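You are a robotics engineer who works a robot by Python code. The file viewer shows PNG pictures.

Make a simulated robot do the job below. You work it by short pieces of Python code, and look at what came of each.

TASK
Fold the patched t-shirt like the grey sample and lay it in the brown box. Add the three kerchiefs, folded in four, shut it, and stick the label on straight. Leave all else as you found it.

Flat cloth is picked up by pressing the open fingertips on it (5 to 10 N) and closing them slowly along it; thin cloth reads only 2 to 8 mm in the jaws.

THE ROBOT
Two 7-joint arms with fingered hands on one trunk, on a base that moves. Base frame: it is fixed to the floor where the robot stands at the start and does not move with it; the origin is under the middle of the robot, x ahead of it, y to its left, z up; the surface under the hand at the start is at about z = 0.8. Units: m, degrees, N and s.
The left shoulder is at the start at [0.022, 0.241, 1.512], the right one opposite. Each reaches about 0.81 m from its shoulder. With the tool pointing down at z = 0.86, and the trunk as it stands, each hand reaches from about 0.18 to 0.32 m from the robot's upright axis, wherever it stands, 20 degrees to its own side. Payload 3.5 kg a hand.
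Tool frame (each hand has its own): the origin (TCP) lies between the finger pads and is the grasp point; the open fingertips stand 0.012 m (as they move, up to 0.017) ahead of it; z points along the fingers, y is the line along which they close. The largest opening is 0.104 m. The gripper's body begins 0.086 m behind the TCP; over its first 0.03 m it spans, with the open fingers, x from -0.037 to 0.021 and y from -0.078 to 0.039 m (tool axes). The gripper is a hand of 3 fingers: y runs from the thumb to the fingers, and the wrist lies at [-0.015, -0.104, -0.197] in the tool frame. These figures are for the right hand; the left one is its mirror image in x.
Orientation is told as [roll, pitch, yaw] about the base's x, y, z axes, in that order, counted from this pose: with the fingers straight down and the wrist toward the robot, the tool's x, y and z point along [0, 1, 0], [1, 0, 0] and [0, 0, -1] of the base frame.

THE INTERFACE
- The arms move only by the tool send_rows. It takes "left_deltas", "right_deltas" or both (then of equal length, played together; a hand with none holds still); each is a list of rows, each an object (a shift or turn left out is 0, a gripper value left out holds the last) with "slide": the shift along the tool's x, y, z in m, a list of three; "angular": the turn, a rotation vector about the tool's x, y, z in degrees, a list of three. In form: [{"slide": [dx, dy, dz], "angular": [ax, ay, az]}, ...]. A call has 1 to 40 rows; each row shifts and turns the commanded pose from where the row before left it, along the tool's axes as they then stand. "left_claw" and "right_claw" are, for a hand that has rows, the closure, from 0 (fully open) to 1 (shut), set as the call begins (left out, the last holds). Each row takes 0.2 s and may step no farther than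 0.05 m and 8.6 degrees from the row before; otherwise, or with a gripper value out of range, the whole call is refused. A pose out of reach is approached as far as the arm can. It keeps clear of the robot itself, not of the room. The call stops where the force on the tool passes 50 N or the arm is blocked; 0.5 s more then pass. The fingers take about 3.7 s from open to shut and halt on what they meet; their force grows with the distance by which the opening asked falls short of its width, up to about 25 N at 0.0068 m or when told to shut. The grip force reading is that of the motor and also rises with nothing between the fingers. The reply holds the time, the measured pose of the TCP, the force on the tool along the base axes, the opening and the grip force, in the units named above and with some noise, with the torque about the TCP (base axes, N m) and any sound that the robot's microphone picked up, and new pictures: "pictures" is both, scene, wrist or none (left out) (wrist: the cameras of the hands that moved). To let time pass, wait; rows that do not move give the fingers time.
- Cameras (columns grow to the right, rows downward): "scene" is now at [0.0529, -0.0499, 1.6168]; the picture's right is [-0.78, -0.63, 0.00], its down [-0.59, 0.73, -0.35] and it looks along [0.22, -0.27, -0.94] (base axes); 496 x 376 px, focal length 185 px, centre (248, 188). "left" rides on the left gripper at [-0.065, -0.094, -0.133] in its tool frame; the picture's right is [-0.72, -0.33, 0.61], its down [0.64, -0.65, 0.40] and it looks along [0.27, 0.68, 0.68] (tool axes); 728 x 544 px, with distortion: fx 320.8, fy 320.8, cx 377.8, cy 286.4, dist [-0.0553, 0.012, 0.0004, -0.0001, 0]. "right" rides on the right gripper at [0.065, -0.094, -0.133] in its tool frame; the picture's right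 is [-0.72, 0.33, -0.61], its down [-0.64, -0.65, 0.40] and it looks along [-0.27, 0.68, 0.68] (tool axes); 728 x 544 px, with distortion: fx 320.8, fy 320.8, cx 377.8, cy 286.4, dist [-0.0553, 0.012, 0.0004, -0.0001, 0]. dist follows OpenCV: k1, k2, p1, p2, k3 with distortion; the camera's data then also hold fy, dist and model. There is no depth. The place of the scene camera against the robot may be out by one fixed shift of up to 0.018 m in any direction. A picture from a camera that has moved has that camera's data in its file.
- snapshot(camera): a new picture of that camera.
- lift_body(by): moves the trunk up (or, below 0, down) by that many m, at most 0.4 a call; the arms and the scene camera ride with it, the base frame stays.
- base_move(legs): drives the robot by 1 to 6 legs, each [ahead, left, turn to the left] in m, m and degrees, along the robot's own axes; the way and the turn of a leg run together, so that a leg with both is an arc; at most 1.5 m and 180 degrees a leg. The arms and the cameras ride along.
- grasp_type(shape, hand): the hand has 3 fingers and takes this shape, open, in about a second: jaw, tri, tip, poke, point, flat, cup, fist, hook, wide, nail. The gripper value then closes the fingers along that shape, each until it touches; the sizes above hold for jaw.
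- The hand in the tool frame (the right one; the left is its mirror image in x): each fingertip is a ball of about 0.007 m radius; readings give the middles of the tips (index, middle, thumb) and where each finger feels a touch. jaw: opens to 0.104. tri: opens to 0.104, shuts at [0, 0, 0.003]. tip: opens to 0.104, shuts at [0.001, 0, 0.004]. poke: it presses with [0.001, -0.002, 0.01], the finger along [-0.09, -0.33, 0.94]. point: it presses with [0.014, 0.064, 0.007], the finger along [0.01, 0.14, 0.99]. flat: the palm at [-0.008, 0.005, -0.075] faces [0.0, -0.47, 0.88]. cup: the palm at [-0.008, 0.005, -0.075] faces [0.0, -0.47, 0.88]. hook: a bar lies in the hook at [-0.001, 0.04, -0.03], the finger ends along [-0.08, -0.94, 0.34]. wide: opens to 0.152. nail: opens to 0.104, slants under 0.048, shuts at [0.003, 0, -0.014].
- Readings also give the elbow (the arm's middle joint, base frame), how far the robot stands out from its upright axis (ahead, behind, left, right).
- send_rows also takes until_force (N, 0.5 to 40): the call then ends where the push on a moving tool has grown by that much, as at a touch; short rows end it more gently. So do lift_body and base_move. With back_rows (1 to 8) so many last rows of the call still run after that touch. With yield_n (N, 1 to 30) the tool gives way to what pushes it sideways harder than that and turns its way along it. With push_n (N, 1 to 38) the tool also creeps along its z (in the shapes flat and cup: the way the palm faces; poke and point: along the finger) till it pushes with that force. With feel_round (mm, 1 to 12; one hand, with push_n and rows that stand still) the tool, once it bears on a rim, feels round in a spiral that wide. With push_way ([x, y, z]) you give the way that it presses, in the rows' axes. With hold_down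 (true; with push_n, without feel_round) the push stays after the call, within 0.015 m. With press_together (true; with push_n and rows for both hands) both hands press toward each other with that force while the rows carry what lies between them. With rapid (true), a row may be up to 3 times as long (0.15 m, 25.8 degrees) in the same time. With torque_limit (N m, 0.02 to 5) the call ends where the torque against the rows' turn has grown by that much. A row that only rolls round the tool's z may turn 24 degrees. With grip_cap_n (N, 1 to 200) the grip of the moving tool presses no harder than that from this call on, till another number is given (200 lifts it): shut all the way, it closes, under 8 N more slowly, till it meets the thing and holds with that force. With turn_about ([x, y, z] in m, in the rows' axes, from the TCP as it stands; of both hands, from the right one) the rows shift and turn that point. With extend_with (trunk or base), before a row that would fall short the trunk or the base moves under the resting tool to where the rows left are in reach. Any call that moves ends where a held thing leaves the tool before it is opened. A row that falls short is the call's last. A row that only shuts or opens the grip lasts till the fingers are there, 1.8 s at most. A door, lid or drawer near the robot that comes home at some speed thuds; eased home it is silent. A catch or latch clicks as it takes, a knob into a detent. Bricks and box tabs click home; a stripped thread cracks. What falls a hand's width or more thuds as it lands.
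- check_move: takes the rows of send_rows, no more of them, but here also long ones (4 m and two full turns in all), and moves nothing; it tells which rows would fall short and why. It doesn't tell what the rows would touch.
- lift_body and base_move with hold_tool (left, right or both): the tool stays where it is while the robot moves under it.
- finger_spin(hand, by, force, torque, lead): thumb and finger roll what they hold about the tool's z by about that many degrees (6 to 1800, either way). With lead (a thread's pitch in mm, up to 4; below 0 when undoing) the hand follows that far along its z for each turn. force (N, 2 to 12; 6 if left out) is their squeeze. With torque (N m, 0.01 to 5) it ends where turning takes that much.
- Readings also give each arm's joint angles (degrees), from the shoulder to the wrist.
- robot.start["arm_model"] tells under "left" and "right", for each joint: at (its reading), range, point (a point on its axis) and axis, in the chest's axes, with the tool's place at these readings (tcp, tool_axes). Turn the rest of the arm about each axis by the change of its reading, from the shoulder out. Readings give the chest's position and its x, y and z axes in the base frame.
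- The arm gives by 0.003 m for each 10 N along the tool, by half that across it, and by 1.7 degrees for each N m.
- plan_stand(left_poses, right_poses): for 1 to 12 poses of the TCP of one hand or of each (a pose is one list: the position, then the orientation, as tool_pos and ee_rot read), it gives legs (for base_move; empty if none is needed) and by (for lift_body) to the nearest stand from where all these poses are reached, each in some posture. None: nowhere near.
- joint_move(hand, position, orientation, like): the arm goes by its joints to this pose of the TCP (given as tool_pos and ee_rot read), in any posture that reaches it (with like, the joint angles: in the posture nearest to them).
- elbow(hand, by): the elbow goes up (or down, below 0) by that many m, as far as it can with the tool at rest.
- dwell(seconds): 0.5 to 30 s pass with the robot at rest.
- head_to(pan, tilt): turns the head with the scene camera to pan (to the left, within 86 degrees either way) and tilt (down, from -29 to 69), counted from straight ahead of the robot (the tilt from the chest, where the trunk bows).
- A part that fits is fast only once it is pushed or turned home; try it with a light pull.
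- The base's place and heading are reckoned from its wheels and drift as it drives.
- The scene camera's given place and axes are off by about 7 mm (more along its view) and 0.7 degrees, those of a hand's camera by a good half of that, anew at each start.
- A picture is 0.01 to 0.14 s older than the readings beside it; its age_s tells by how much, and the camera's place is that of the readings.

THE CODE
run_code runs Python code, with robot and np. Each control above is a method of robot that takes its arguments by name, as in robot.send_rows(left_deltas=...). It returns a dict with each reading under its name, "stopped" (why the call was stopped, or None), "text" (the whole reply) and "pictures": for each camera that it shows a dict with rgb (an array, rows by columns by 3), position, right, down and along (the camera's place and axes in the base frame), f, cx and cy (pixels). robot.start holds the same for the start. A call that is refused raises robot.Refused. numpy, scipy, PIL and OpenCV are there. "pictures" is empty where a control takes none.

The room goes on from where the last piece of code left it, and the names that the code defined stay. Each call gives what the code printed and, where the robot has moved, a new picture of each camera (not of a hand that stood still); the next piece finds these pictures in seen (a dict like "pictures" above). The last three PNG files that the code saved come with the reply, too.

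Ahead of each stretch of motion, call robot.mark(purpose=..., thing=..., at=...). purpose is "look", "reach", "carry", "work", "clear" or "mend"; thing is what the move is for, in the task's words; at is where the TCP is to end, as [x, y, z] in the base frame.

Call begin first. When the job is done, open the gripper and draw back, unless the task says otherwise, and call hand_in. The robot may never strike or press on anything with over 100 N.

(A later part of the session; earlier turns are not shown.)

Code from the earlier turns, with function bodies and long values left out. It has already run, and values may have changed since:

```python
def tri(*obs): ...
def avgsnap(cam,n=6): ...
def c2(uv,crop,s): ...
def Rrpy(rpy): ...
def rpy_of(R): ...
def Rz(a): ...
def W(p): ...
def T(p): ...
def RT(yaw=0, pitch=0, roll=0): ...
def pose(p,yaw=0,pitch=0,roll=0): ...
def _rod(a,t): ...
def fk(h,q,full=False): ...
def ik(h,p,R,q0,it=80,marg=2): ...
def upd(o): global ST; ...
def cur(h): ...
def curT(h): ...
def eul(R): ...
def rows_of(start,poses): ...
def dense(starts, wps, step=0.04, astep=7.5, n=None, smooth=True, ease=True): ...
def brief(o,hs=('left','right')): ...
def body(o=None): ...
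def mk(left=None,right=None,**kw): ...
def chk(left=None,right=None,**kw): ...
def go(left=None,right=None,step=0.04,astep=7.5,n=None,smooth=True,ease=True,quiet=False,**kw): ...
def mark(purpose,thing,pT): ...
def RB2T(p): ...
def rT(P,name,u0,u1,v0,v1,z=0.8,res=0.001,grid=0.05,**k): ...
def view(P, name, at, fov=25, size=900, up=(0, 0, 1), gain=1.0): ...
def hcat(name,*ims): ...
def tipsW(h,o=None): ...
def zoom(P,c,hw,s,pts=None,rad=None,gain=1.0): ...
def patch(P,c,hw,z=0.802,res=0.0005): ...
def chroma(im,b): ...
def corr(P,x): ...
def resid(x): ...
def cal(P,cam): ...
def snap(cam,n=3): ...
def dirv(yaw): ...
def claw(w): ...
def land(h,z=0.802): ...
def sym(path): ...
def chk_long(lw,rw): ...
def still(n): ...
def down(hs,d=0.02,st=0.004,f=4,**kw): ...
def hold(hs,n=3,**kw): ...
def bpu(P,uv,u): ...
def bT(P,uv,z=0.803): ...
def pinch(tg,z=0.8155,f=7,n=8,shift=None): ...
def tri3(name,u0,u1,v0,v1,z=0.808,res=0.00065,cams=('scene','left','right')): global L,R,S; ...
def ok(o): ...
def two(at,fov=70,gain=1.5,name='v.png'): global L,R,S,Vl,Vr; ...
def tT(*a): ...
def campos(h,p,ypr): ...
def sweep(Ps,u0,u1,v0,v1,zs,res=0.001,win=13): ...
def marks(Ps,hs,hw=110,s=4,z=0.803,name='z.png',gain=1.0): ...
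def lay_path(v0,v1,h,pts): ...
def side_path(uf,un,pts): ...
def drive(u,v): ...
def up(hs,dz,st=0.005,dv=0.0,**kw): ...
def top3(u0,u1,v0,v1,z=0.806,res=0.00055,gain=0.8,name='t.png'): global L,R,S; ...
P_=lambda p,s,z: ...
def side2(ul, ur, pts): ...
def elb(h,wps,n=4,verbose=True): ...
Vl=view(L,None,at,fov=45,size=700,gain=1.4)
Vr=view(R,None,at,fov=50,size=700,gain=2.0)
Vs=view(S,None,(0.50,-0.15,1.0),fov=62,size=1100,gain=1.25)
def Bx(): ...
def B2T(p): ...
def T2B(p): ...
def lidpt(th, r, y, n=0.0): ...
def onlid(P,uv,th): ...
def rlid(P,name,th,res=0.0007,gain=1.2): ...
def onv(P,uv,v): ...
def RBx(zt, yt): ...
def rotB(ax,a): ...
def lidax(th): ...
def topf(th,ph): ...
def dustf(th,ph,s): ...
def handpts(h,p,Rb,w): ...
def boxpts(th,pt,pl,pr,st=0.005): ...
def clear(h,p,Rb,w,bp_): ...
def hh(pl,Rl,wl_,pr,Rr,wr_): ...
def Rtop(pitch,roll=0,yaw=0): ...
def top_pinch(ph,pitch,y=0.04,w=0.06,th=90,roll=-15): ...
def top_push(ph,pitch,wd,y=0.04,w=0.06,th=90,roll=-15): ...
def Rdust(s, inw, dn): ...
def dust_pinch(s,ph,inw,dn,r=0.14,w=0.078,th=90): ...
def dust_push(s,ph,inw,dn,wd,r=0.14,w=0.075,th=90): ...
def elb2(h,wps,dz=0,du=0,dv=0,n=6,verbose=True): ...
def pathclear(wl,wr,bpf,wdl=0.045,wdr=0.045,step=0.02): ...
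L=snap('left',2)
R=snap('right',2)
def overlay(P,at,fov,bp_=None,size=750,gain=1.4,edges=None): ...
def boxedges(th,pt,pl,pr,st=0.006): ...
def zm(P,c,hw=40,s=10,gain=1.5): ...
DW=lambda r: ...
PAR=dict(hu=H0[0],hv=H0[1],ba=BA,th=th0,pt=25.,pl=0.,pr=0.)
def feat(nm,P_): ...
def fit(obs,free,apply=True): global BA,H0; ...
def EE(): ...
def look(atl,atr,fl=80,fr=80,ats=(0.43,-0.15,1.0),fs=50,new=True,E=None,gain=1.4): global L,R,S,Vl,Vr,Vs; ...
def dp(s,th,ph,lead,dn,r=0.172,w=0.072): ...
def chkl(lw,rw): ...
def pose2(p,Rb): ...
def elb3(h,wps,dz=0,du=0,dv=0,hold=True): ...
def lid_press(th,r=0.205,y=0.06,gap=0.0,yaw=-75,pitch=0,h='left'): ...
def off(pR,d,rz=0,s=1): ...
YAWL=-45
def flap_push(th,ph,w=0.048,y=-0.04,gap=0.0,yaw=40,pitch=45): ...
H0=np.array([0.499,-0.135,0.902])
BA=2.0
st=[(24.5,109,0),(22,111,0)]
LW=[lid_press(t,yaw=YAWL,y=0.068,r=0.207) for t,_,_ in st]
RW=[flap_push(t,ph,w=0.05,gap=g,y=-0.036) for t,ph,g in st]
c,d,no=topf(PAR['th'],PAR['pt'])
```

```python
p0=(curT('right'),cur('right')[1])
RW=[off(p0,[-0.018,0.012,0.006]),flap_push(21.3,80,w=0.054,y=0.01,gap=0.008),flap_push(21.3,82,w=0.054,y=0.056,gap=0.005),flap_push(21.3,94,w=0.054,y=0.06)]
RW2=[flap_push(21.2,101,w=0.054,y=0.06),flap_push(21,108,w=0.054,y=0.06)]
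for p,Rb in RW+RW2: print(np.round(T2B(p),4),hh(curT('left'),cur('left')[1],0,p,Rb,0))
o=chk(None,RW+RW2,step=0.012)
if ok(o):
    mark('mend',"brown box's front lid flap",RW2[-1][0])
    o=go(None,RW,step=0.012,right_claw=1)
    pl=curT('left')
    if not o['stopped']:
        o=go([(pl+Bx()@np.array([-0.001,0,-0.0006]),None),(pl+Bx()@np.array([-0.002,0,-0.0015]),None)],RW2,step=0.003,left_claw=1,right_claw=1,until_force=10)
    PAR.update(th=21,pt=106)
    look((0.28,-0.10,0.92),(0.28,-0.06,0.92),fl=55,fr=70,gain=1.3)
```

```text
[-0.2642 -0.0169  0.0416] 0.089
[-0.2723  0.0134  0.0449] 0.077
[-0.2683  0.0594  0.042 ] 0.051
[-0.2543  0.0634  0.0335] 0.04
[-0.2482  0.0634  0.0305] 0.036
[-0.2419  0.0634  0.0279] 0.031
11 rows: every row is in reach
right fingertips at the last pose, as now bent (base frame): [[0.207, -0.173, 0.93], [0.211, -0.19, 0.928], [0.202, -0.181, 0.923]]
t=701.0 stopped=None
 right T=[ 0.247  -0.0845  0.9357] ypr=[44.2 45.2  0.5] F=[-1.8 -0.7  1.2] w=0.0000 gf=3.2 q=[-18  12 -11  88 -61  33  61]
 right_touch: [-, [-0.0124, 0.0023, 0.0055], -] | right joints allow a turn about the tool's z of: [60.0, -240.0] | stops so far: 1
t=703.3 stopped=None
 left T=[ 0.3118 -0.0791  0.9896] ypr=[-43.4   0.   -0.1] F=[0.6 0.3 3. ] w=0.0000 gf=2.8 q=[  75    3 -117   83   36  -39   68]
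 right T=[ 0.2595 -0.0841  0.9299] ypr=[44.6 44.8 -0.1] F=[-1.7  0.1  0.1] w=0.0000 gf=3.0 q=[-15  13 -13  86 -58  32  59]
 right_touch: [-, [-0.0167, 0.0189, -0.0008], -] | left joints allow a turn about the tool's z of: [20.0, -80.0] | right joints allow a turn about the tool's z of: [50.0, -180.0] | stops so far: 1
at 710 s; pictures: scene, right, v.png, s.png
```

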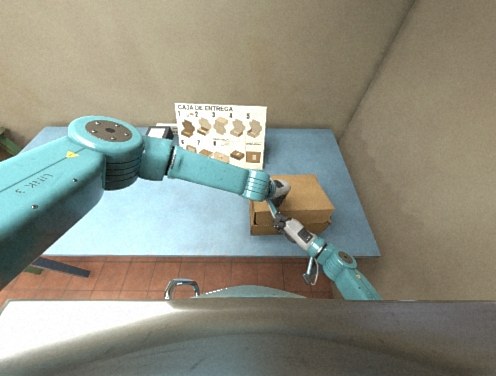

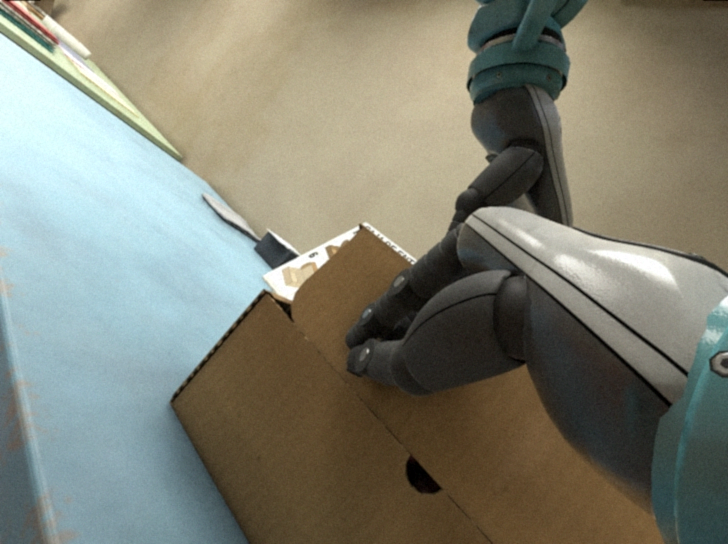

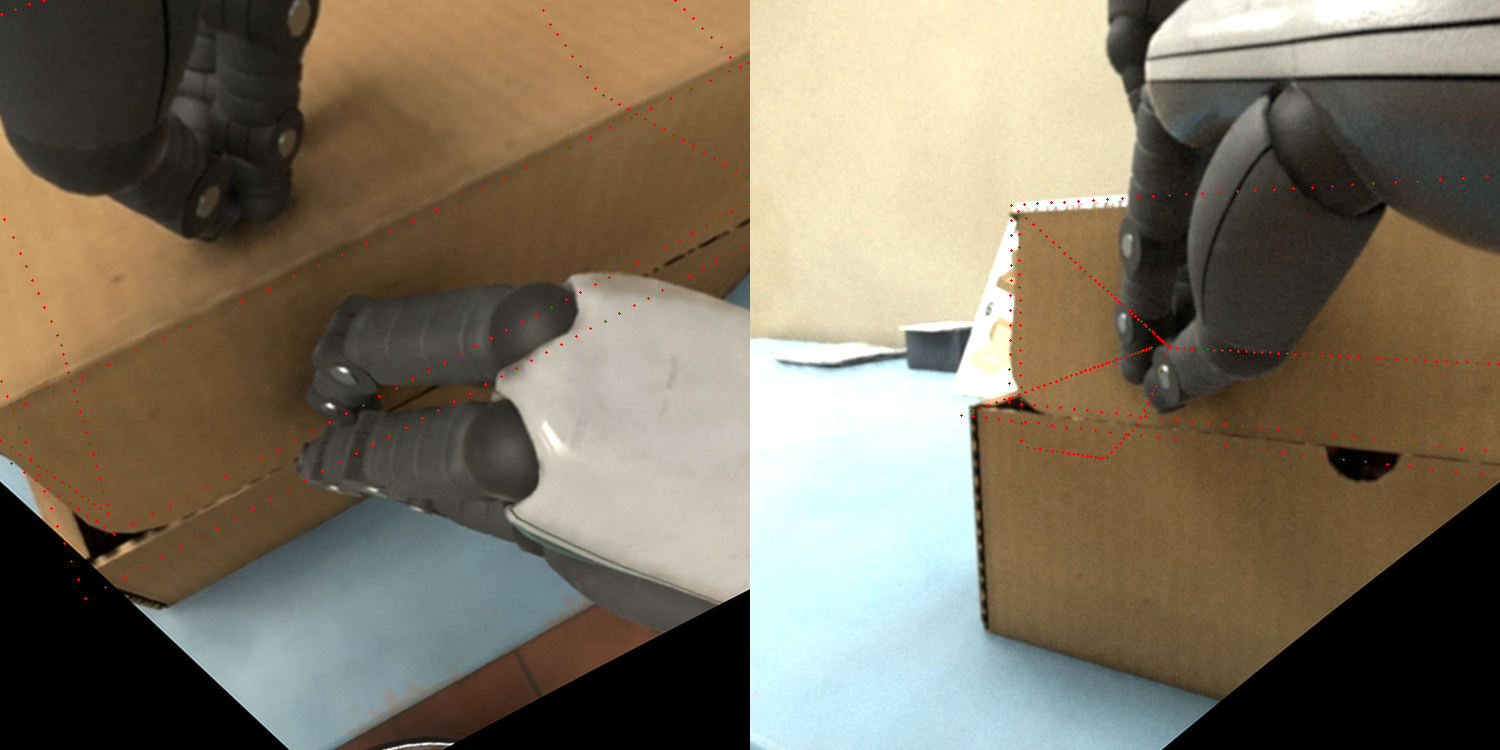

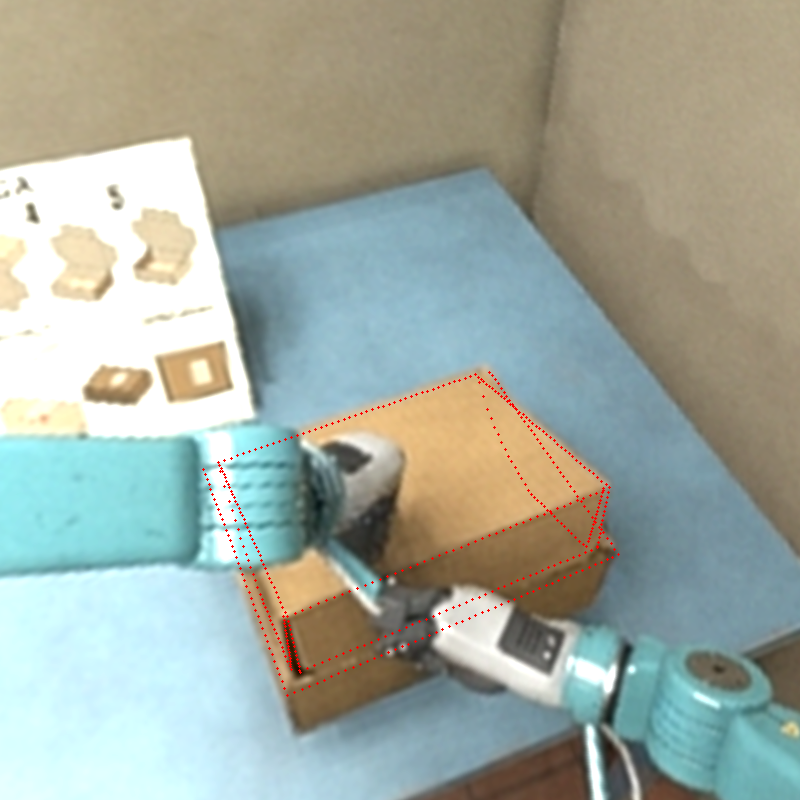

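```python
fit([(Vl,(100,359),'crease'),(Vl,(400,207),'crease'),(Vl,(700,70),'crease'),(Vl,(200,510),'tip'),(Vl,(410,399),'tip'),(Vl,(700,240),'tip'),(Vl,(110,560),'front'),(Vl,(700,245),'front'),
     (Vr,(266,214),'PL'),(Vr,(222,407),'FL'),(Vr,(400,424),'tip'),(Vr,(610,448),'tip'),(Vr,(400,425),'front'),(Vr,(700,462),'front'),(Vr,(238,628),'FLb'),
     (Vs,(284,682),'FL'),(Vs,(611,485),'PR'),(Vs,(612,549),'FR')],['hu','hv','ba','th','pt'])
look((0.28,-0.10,0.92),(0.28,-0.06,0.92),fl=75,fr=70,gain=1.3,new=False)
print(T2B(curT('left')),T2B(curT('right')),[np.round(T2B(T(p)),4) for p in tipsW('right')])
c,d,no=topf(PAR['th'],PAR['pt']); print(c,c+0.08*d, lid_press(PAR['th'],yaw=YAWL)[0],curT('left'))
e,nn=lidax(PAR['th']); print('left tips over lid',[round(float(-T2B(T(p))@nn)-0.0085,4) for p in tipsW('left')],[round(float(T2B(T(p))@e),4) for p in tipsW('left')])
```

```text
[('crease', np.float64(-1.3)), ('crease', np.float64(0.6)), ('crease', np.float64(-0.4)), ('tip', np.float64(-0.4)), ('tip', np.float64(-0.5)), ('tip', np.float64(1.0)), ('front', np.float64(-0.1)), ('front', np.float64(0.3)), ('PL', np.float64(0.9)), ('FL', np.float64(2.0)), ('tip', np.float64(0.5)), ('tip', np.float64(-0.1)), ('front', np.float64(2.0)), ('front', np.float64(0.4)), ('FLb', np.float64(1.4)), ('FL', np.float64(4.0)), ('PR', np.float64(3.5)), ('FR', np.float64(2.6))]
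{'hu': 0.5128, 'hv': -0.127, 'ba': 4.766, 'th': 20.0693, 'pt': 97.5816}
[-0.1963  0.0645  0.0876] [-0.2488  0.0638  0.0279] [array([-0.2486,  0.0721,  0.0279]), array([-0.2395,  0.0572,  0.0268]), array([-0.2504,  0.0625,  0.0222])]
[-0.2189  0.      0.08  ] [-0.2362  0.      0.0018] [ 0.3249 -0.0882  0.9833] [ 0.3118 -0.0791  0.9896]
left tips over lid [0.002, 0.0052, 0.0038] [0.2185, 0.2036, 0.2153]
at 710 s; pictures: v.png, s.png
```

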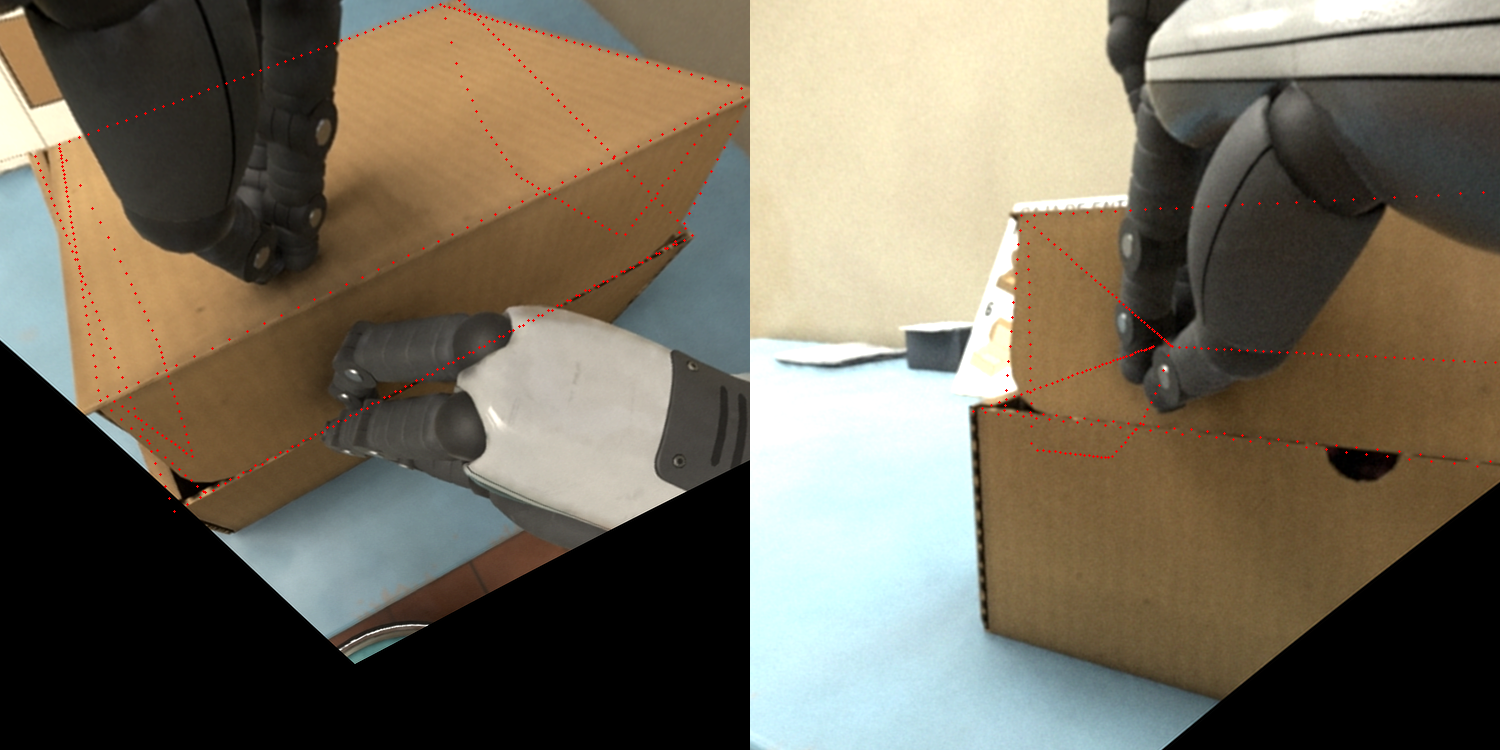

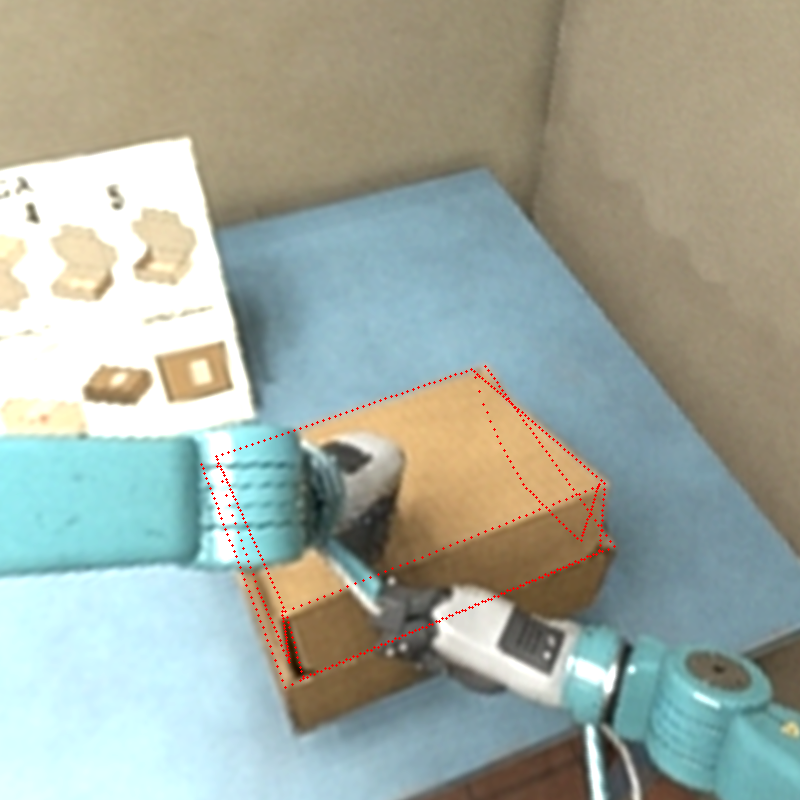

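```python
RW=[flap_push(20.6,88,w=0.055,y=0.055),flap_push(20.6,76,w=0.058,y=0.055,gap=0.004),flap_push(20.3,76,w=0.071,y=0.055,gap=0.003),flap_push(20.6,86,w=0.071,y=0.055)]
RW2=[flap_push(21.4,94,w=0.071,y=0.055),flap_push(22.0,101,w=0.071,y=0.055),flap_push(22.4,107,w=0.071,y=0.055)]
for p,Rb in RW+RW2: print(np.round(T2B(p),4))
pl=curT('left'); LW=[(pl+[0.001,0,0.002],None),(pl+[0.003,0,0.003],None),(pl+[0.003,0,0.003],None),(pl+[0.003,0,0.002],None)]
o=chk(LW,RW,step=0.008)
if ok(o):
    o=go(LW,RW,step=0.008,left_claw=1,right_claw=1)
    if not o['stopped']:
        o=go(None,RW2,step=0.003,right_claw=1,until_force=8); brief(o,['left'])
    PAR.update(th=21.3,pt=105)
    look((0.28,-0.10,0.92),(0.28,-0.06,0.92),fl=55,fr=70,gain=1.3)
```

```text
[-0.2601  0.0584  0.0323]
[-0.2744  0.0584  0.0392]
[-0.2811  0.0584  0.0265]
[-0.2684  0.0584  0.0188]
[-0.2593  0.0584  0.0177]
[-0.251   0.0584  0.0171]
[-0.2436  0.0584  0.0168]
8 rows: every row is in reach
left fingertips at the last pose, as now bent (base frame): [[0.25, -0.201, 0.988], [0.268, -0.197, 0.987], [0.257, -0.191, 0.989]]
right fingertips at the last pose, as now bent (base frame): [[0.186, -0.172, 0.92], [0.191, -0.189, 0.919], [0.182, -0.181, 0.914]]
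t=714.2 stopped=None
 left T=[ 0.3144 -0.079   0.9914] ypr=[-43.4  -0.   -0.2] F=[-0.8  0.1  0.3] w=0.0000 gf=3.0 q=[  76    2 -118   82   37  -38   69]
 right T=[ 0.2409 -0.0903  0.9209] ypr=[44.6 44.8 -0. ] F=[-0.3 -0.  -0.1] w=0.0000 gf=3.4 q=[-17  13 -12  85 -56  34  56]
 left joints allow a turn about the tool's z of: [20.0, -80.0] | right joints allow a turn about the tool's z of: [50.0, -240.0] | stops so far: 1
t=717.1 stopped=None
 right T=[ 0.2641 -0.0897  0.9183] ypr=[45.2 45.1 -0.4] F=[-1.8 -0.2 -0.7] w=0.0000 gf=3.2 q=[-13  13 -12  81 -56  35  56]
 left_touch: [-, -, [0.0008, -0.0058, 0.006]] | right_touch: [-, [-0.017, 0.0191, -0.0001], -] | right joints allow a turn about the tool's z of: [50.0, -240.0] | stops so far: 1
t=717.1 stopped=None
 left T=[ 0.3146 -0.0789  0.9919] ypr=[-43.4   0.   -0.1] F=[-0.4  0.4  2.5] w=0.0000 gf=5.5 q=[  76    2 -118   82   37  -38   69]
 left_touch: [-, -, [0.0008, -0.0058, 0.006]] | right_touch: [-, [-0.017, 0.0191, -0.0001], -] | right joints allow a turn about the tool's z of: [50.0, -240.0] | stops so far: 1
at 717 s; pictures: scene, right, v.png, s.png
```

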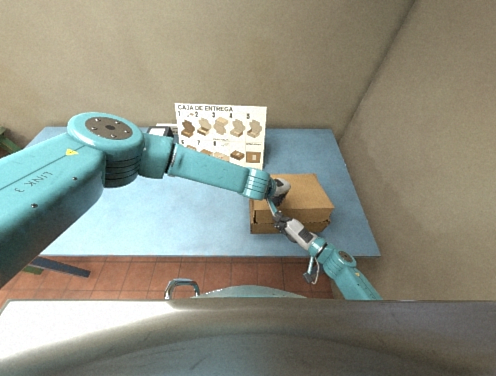

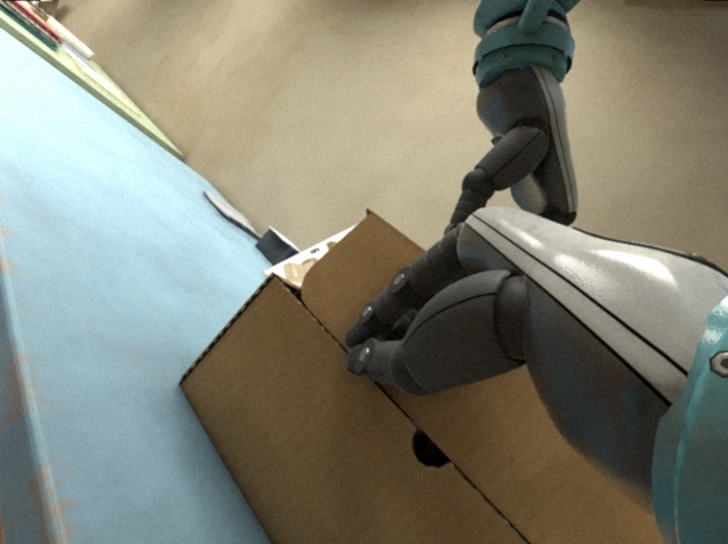

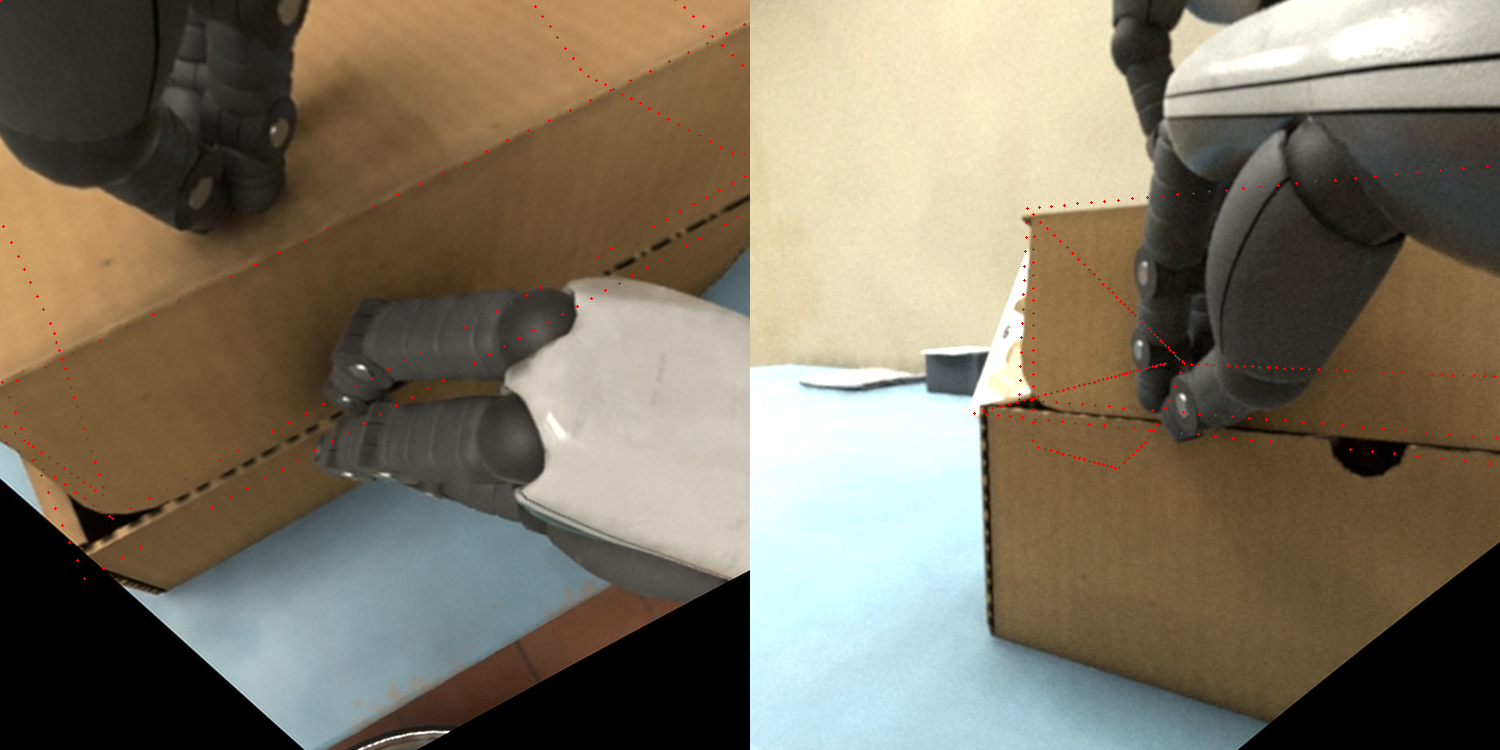

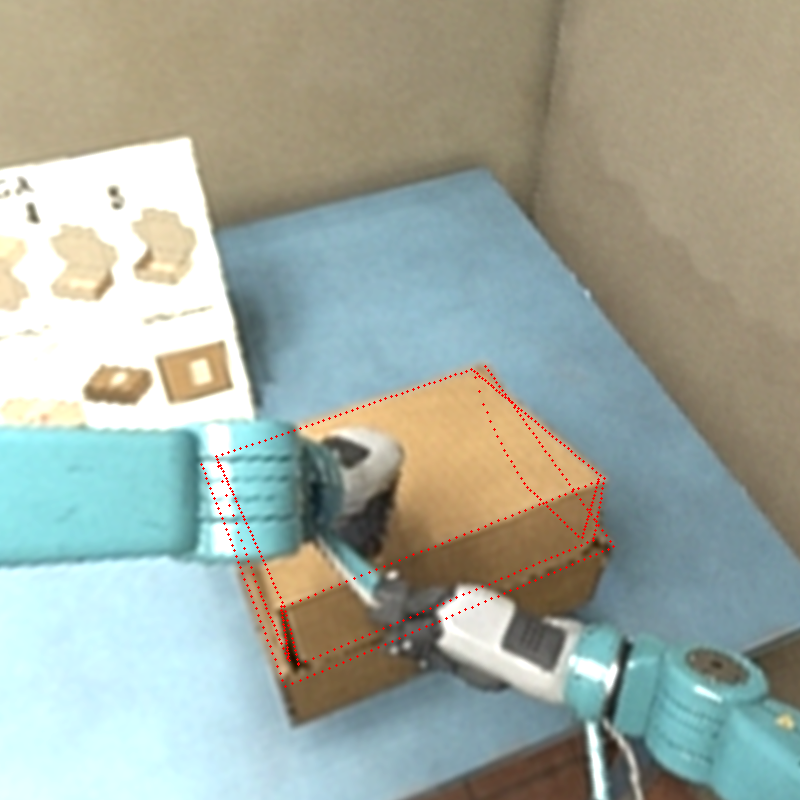

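```python
L=snap('left',8);R=snap('right',8)
a=view(L,None,(0.276,-0.04,0.903),fov=16,size=700,gain=2.0);b=view(L,None,(0.29,-0.23,0.903),fov=16,size=700,gain=2.0);c=view(R,None,(0.283,-0.145,0.903),fov=22,size=700,gain=2.0)
hcat('z.png',a,b,c)
fit([(Vl,(100,337),'crease'),(Vl,(400,192),'crease'),(Vl,(700,48),'crease'),(Vl,(200,486),'tip'),(Vl,(300,432),'tip'),(Vl,(700,219),'tip'),(Vl,(110,535),'front'),(Vl,(300,438),'front'),(Vl,(700,226),'front'),
     (Vr,(274,217),'PL'),(Vr,(232,405),'FL'),(Vr,(380,413),'tip'),(Vr,(620,438),'tip'),(Vr,(380,419),'front'),(Vr,(700,451),'front'),(Vr,(242,635),'FLb'),
     (Vs,(280,676),'FL'),(Vs,(605,479),'PR'),(Vs,(610,546),'FR')],['hu','hv','ba','th','pt'])
c,d,no=topf(PAR['th'],PAR['pt']); print(c,c+0.08*d); print([np.round(T2B(T(p)),4) for p in tipsW('right')])
```

```text
[('crease', np.float64(-1.4)), ('crease', np.float64(-0.9)), ('crease', np.float64(-0.6)), ('tip', np.float64(-0.3)), ('tip', np.float64(-0.0)), ('tip', np.float64(0.4)), ('front', np.float64(1.5)), ('front', np.float64(0.5)), ('front', np.float64(0.4)), ('PL', np.float64(2.2)), ('FL', np.float64(2.3)), ('tip', np.float64(1.4)), ('tip', np.float64(0.1)), ('front', np.float64(2.1)), ('front', np.float64(1.3)), ('FLb', np.float64(2.5)), ('FL', np.float64(3.1)), ('PR', np.float64(1.2)), ('FR', np.float64(1.4))]
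{'hu': 0.5176, 'hv': -0.1284, 'ba': 4.0322, 'th': 20.3199, 'pt': 98.4262}
[-0.2185  0.      0.0809] [-0.235   0.      0.0026]
[array([-0.2501,  0.0655,  0.0169]), array([-0.2407,  0.0499,  0.0153]), array([-0.2517,  0.055 ,  0.0106])]
at 717 s; pictures: none, as the robot has not moved
```

View /workdir/runs/start0/z.png

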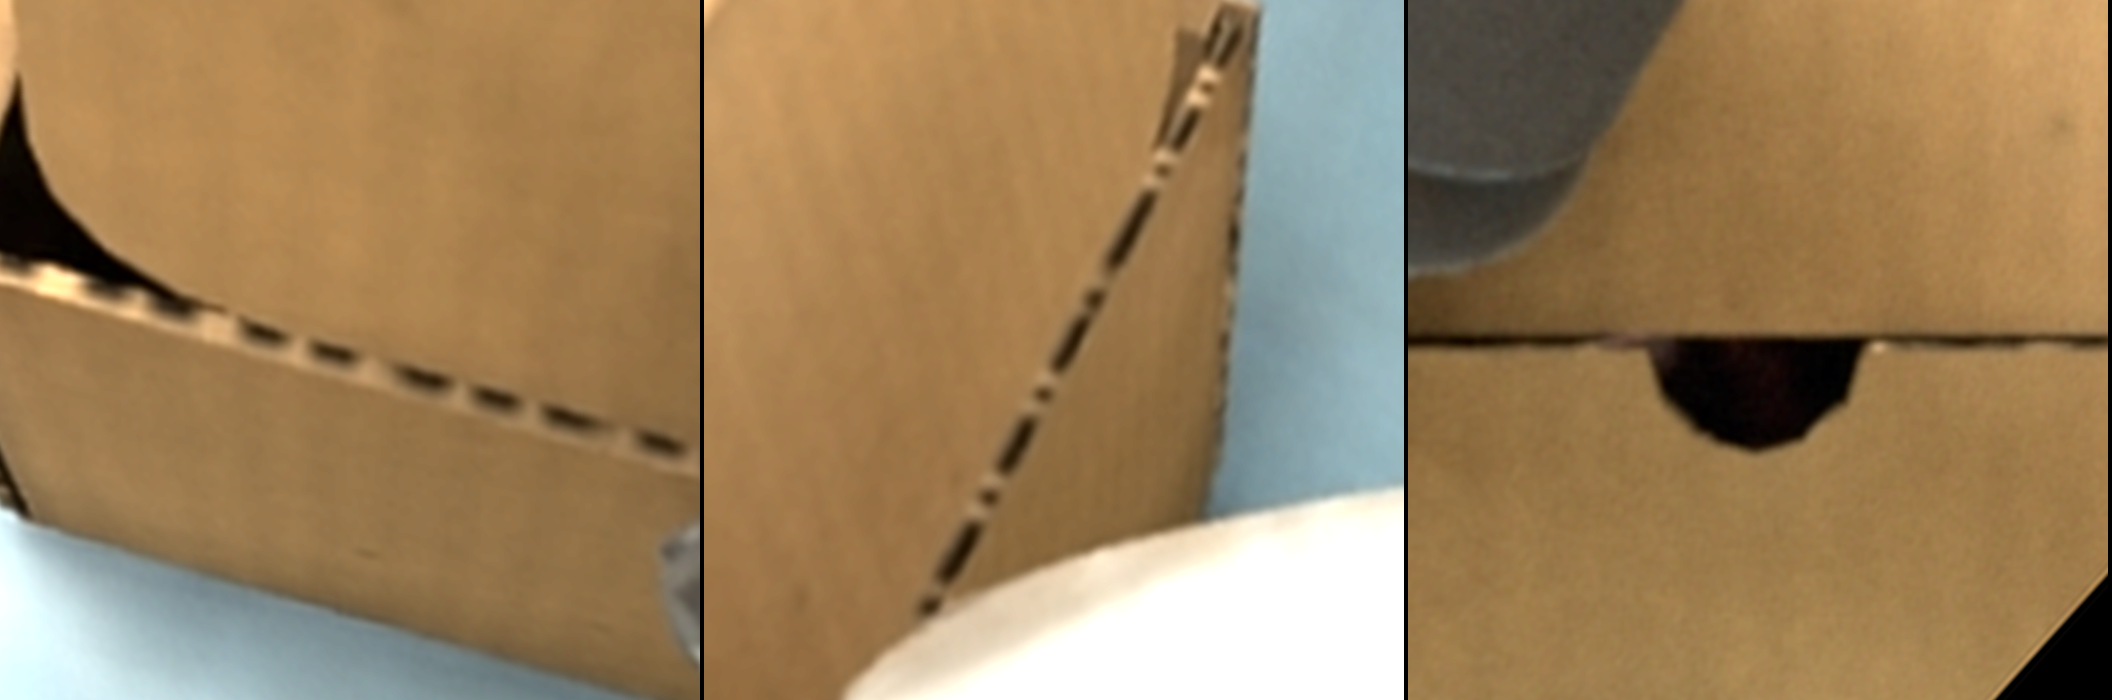

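```python
mark('work',"brown box's lid",lid_press(0,yaw=YAWL)[0])
pl=curT('left');pr=curT('right'); M=Bx()
LW=[(pl+M@np.array([-0.001,0,-0.0015]),None),(pl+M@np.array([-0.0018,0,-0.003]),None),(pl+M@np.array([-0.0024,0,-0.0048]),None)]
RW=[(pr+M@np.array([0.0012,0,0.0003]),None),(pr+M@np.array([0.0025,0,0.0003]),None),(pr+M@np.array([0.003,0,0.0]),None)]
o=go(LW,RW,n=4,left_claw=1,right_claw=1,until_force=9)
L=snap('left',6);R=snap('right',6)
a=view(L,None,(0.276,-0.04,0.903),fov=16,size=700,gain=2.0);b=view(L,None,(0.29,-0.23,0.903),fov=16,size=700,gain=2.0);c=view(R,None,(0.283,-0.145,0.903),fov=22,size=700,gain=2.0)
hcat('z.png',a,b,c)
```

```text
t=718.5 stopped=None
 left T=[ 0.3137 -0.079   0.99  ] ypr=[-43.4   0.1  -0.1] F=[0.8 1.8 9.1] w=0.0000 gf=7.1 q=[  76    2 -118   82   37  -38   69]
 right T=[ 0.2662 -0.0891  0.9191] ypr=[45.2 45.1 -0.4] F=[-4.6 -0.2 -0.9] w=0.0000 gf=3.0 q=[-12  13 -12  81 -56  35  56]
 left_touch: [-, -, [0.0003, -0.0058, 0.0073]] | right_touch: [-, [-0.0162, 0.0183, -0.0023], -] | left joints allow a turn about the tool's z of: [20.0, -80.0] | right joints allow a turn about the tool's z of: [50.0, -240.0] | stops so far: 1
at 718 s; pictures: scene
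```

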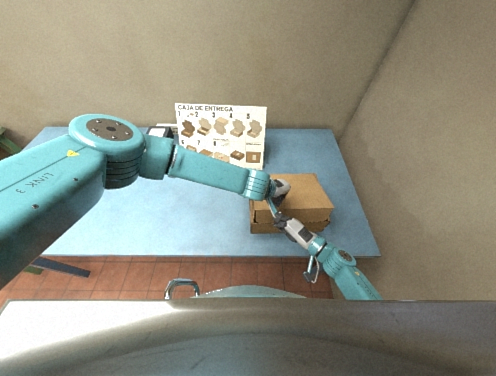

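View /workdir/runs/start0/z.png

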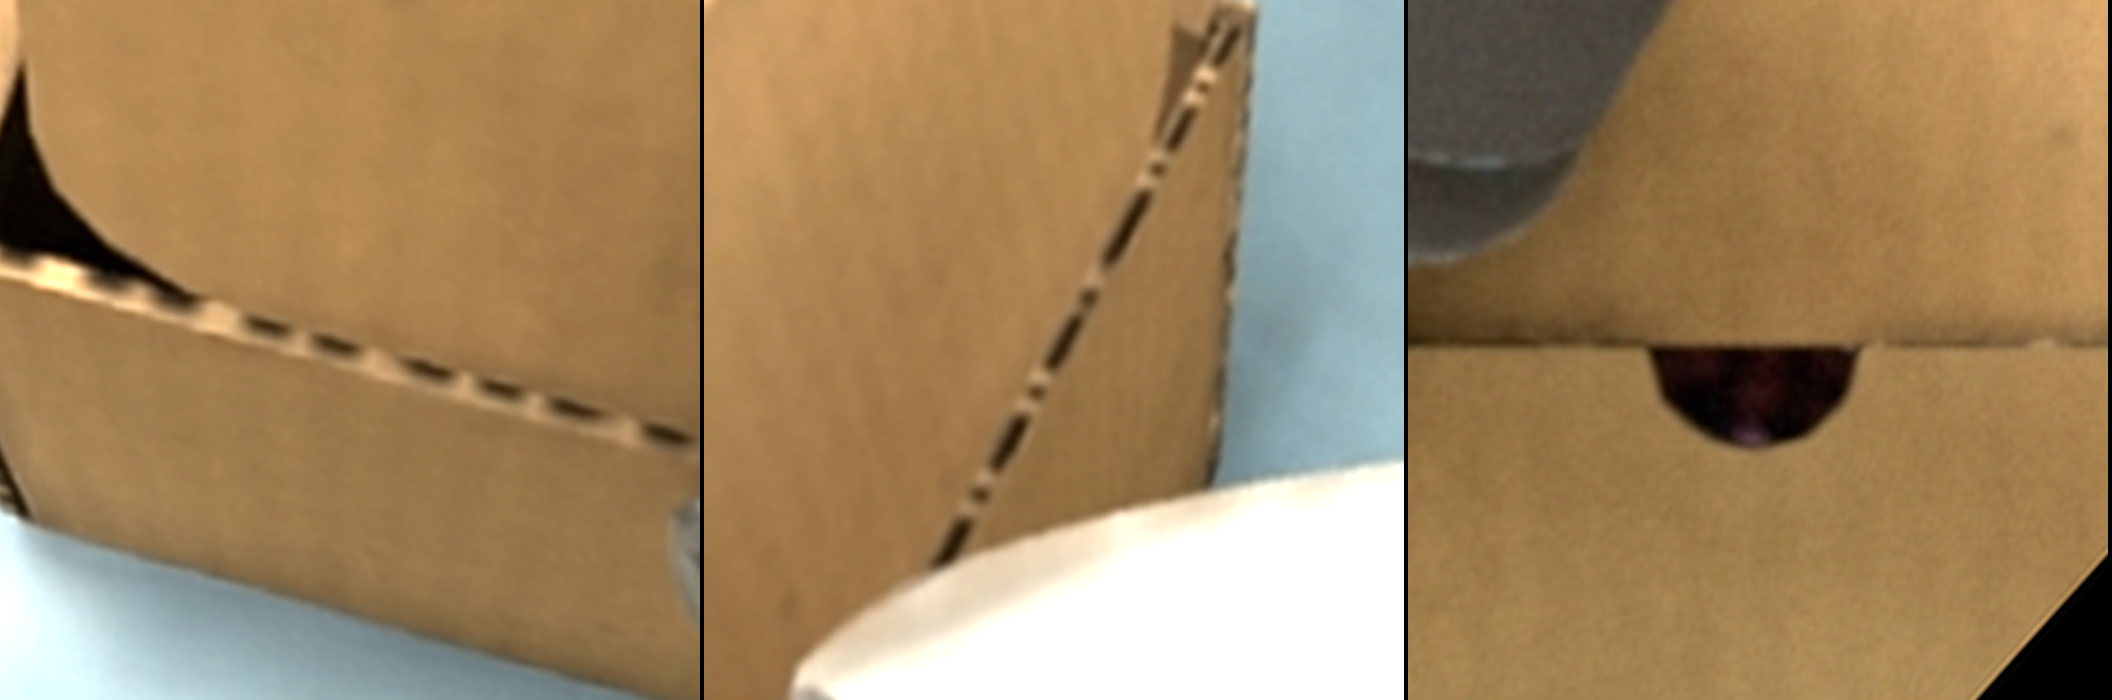

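```python
def rel(h,d,n):
    v=cur(h)[1].T@W(Bx()@np.array(d,float))/n; return [{'slide':[float(x) for x in v],'angular':[0,0,0]} for _ in range(n)]
o=upd(robot.send_rows(left_deltas=rel('left',[-0.0008,0,0.0003],4),right_deltas=rel('right',[0.0035,0,0],4),left_claw=1,right_claw=1,until_force=9)); brief(o)
L=snap('left',6);R=snap('right',6)
a=view(L,None,(0.276,-0.04,0.903),fov=16,size=700,gain=2.0);b=view(L,None,(0.29,-0.23,0.903),fov=16,size=700,gain=2.0);c=view(R,None,(0.283,-0.145,0.903),fov=22,size=700,gain=2.0)
hcat('z1.png',a,b,c)
```

```text
t=719.8 stopped=None
 left T=[ 0.3118 -0.0792  0.9871] ypr=[-43.4   0.   -0.1] F=[1.5 0.  2.7] w=0.0000 gf=7.6 q=[  75    2 -118   82   36  -39   69]
 right T=[ 0.2708 -0.089   0.9181] ypr=[45.1 45.1 -0.3] F=[-2.1 -0.2 -0.5] w=0.0000 gf=3.0 q=[-12  12 -12  80 -56  35  56]
 right_touch: [-, [-0.016, 0.0188, -0.0025], -] | left joints allow a turn about the tool's z of: [20.0, -80.0] | right joints allow a turn about the tool's z of: [50.0, -190.0] | stops so far: 1
at 721 s; pictures: scene, right, left
```

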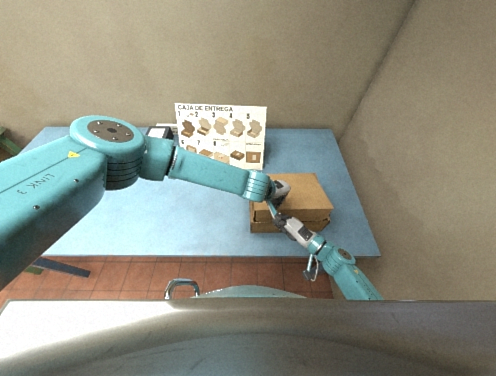

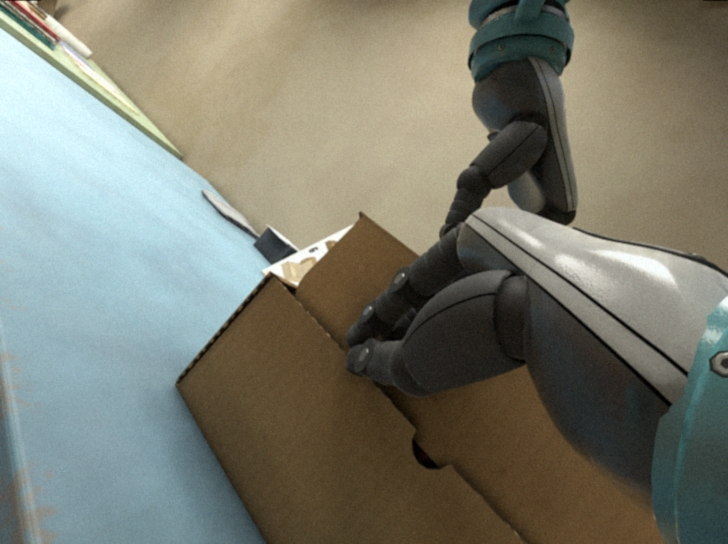

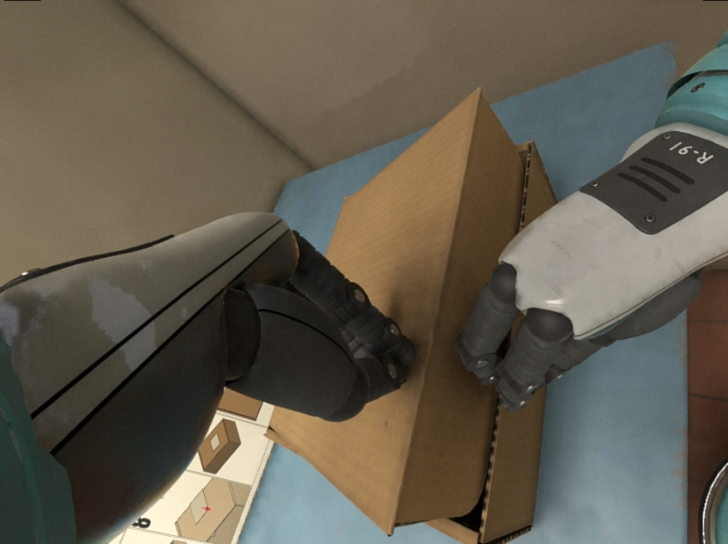

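```python
H0=np.array([0.519,-0.128,0.902]); BA=4.0; PAR.update(hu=H0[0],hv=H0[1],ba=BA)
def rotH(p,dth):
    b=T2B(p); t=np.radians(dth); return B2T([b[0]*np.cos(t)-b[2]*np.sin(t),b[1],b[0]*np.sin(t)+b[2]*np.cos(t)])
pl=curT('left'); pr=curT('right'); M=Bx(); print(T2B(pl))
LW=[(rotH(pl,d)+M@np.array([s,0,0]),None) for d,s in ((3,0),(7,0.001),(12,0.002),(17,0.003))]
RW=[(pr+M@np.array(d),None) for d in ([-0.0005,0,0],[-0.010,0,0.003],[-0.025,-0.01,0.01],[-0.04,-0.04,0.03])]
print([np.round(T2B(p),4) for p,_ in LW])
o=go(LW,RW,step=0.006,left_claw=1,right_claw=1,until_force=12)
if not o['stopped']:
    o=upd(robot.send_rows(left_deltas=rel('left',[0,0,-0.016],8),left_claw=1,until_force=8)); brief(o)
PAR.update(th=0,pt=90)
look((0.32,-0.12,0.90),(0.30,-0.10,0.89),fl=95,fr=80,gain=1.3)
```

```text
[-0.2032  0.0631  0.0851]
[array([-0.2074,  0.0631,  0.0743]), array([-0.2111,  0.0631,  0.0597]), array([-0.2145,  0.0631,  0.041 ]), array([-0.2162,  0.0631,  0.022 ])]
t=725.4 stopped=None
 left T=[ 0.2985 -0.0806  0.9234] ypr=[-43.4  -0.   -0.2] F=[-0.4  0.4  1.7] w=0.0000 gf=4.5 q=[  64    0 -117   73   28  -35   68]
 right T=[ 0.2351 -0.1323  0.9488] ypr=[45.1 45.1 -0.3] F=[ 0.7  0.7 -0.4] w=0.0000 gf=2.7 q=[-21  20 -10  93 -54  34  61]
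 left joints allow a turn about the tool's z of: [20.0, -70.0] | right joints allow a turn about the tool's z of: [90.0, -210.0] | stops so far: 1
t=727.6 stopped=None
 left T=[ 0.2994 -0.0802  0.9091] ypr=[-43.4   0.1  -0.1] F=[-0.4  0.2  4.8] w=0.0000 gf=6.8 q=[  62    0 -117   69   27  -34   68]
 right T=[ 0.235  -0.1319  0.9487] ypr=[45.2 45.  -0.3] F=[ 0.3  0.7 -0.5] w=0.0000 gf=2.8 q=[-21  20 -10  93 -54  34  60]
 left joints allow a turn about the tool's z of: [20.0, -60.0] | stops so far: 1
at 728 s; pictures: scene, right, left, v.png, s.png
```

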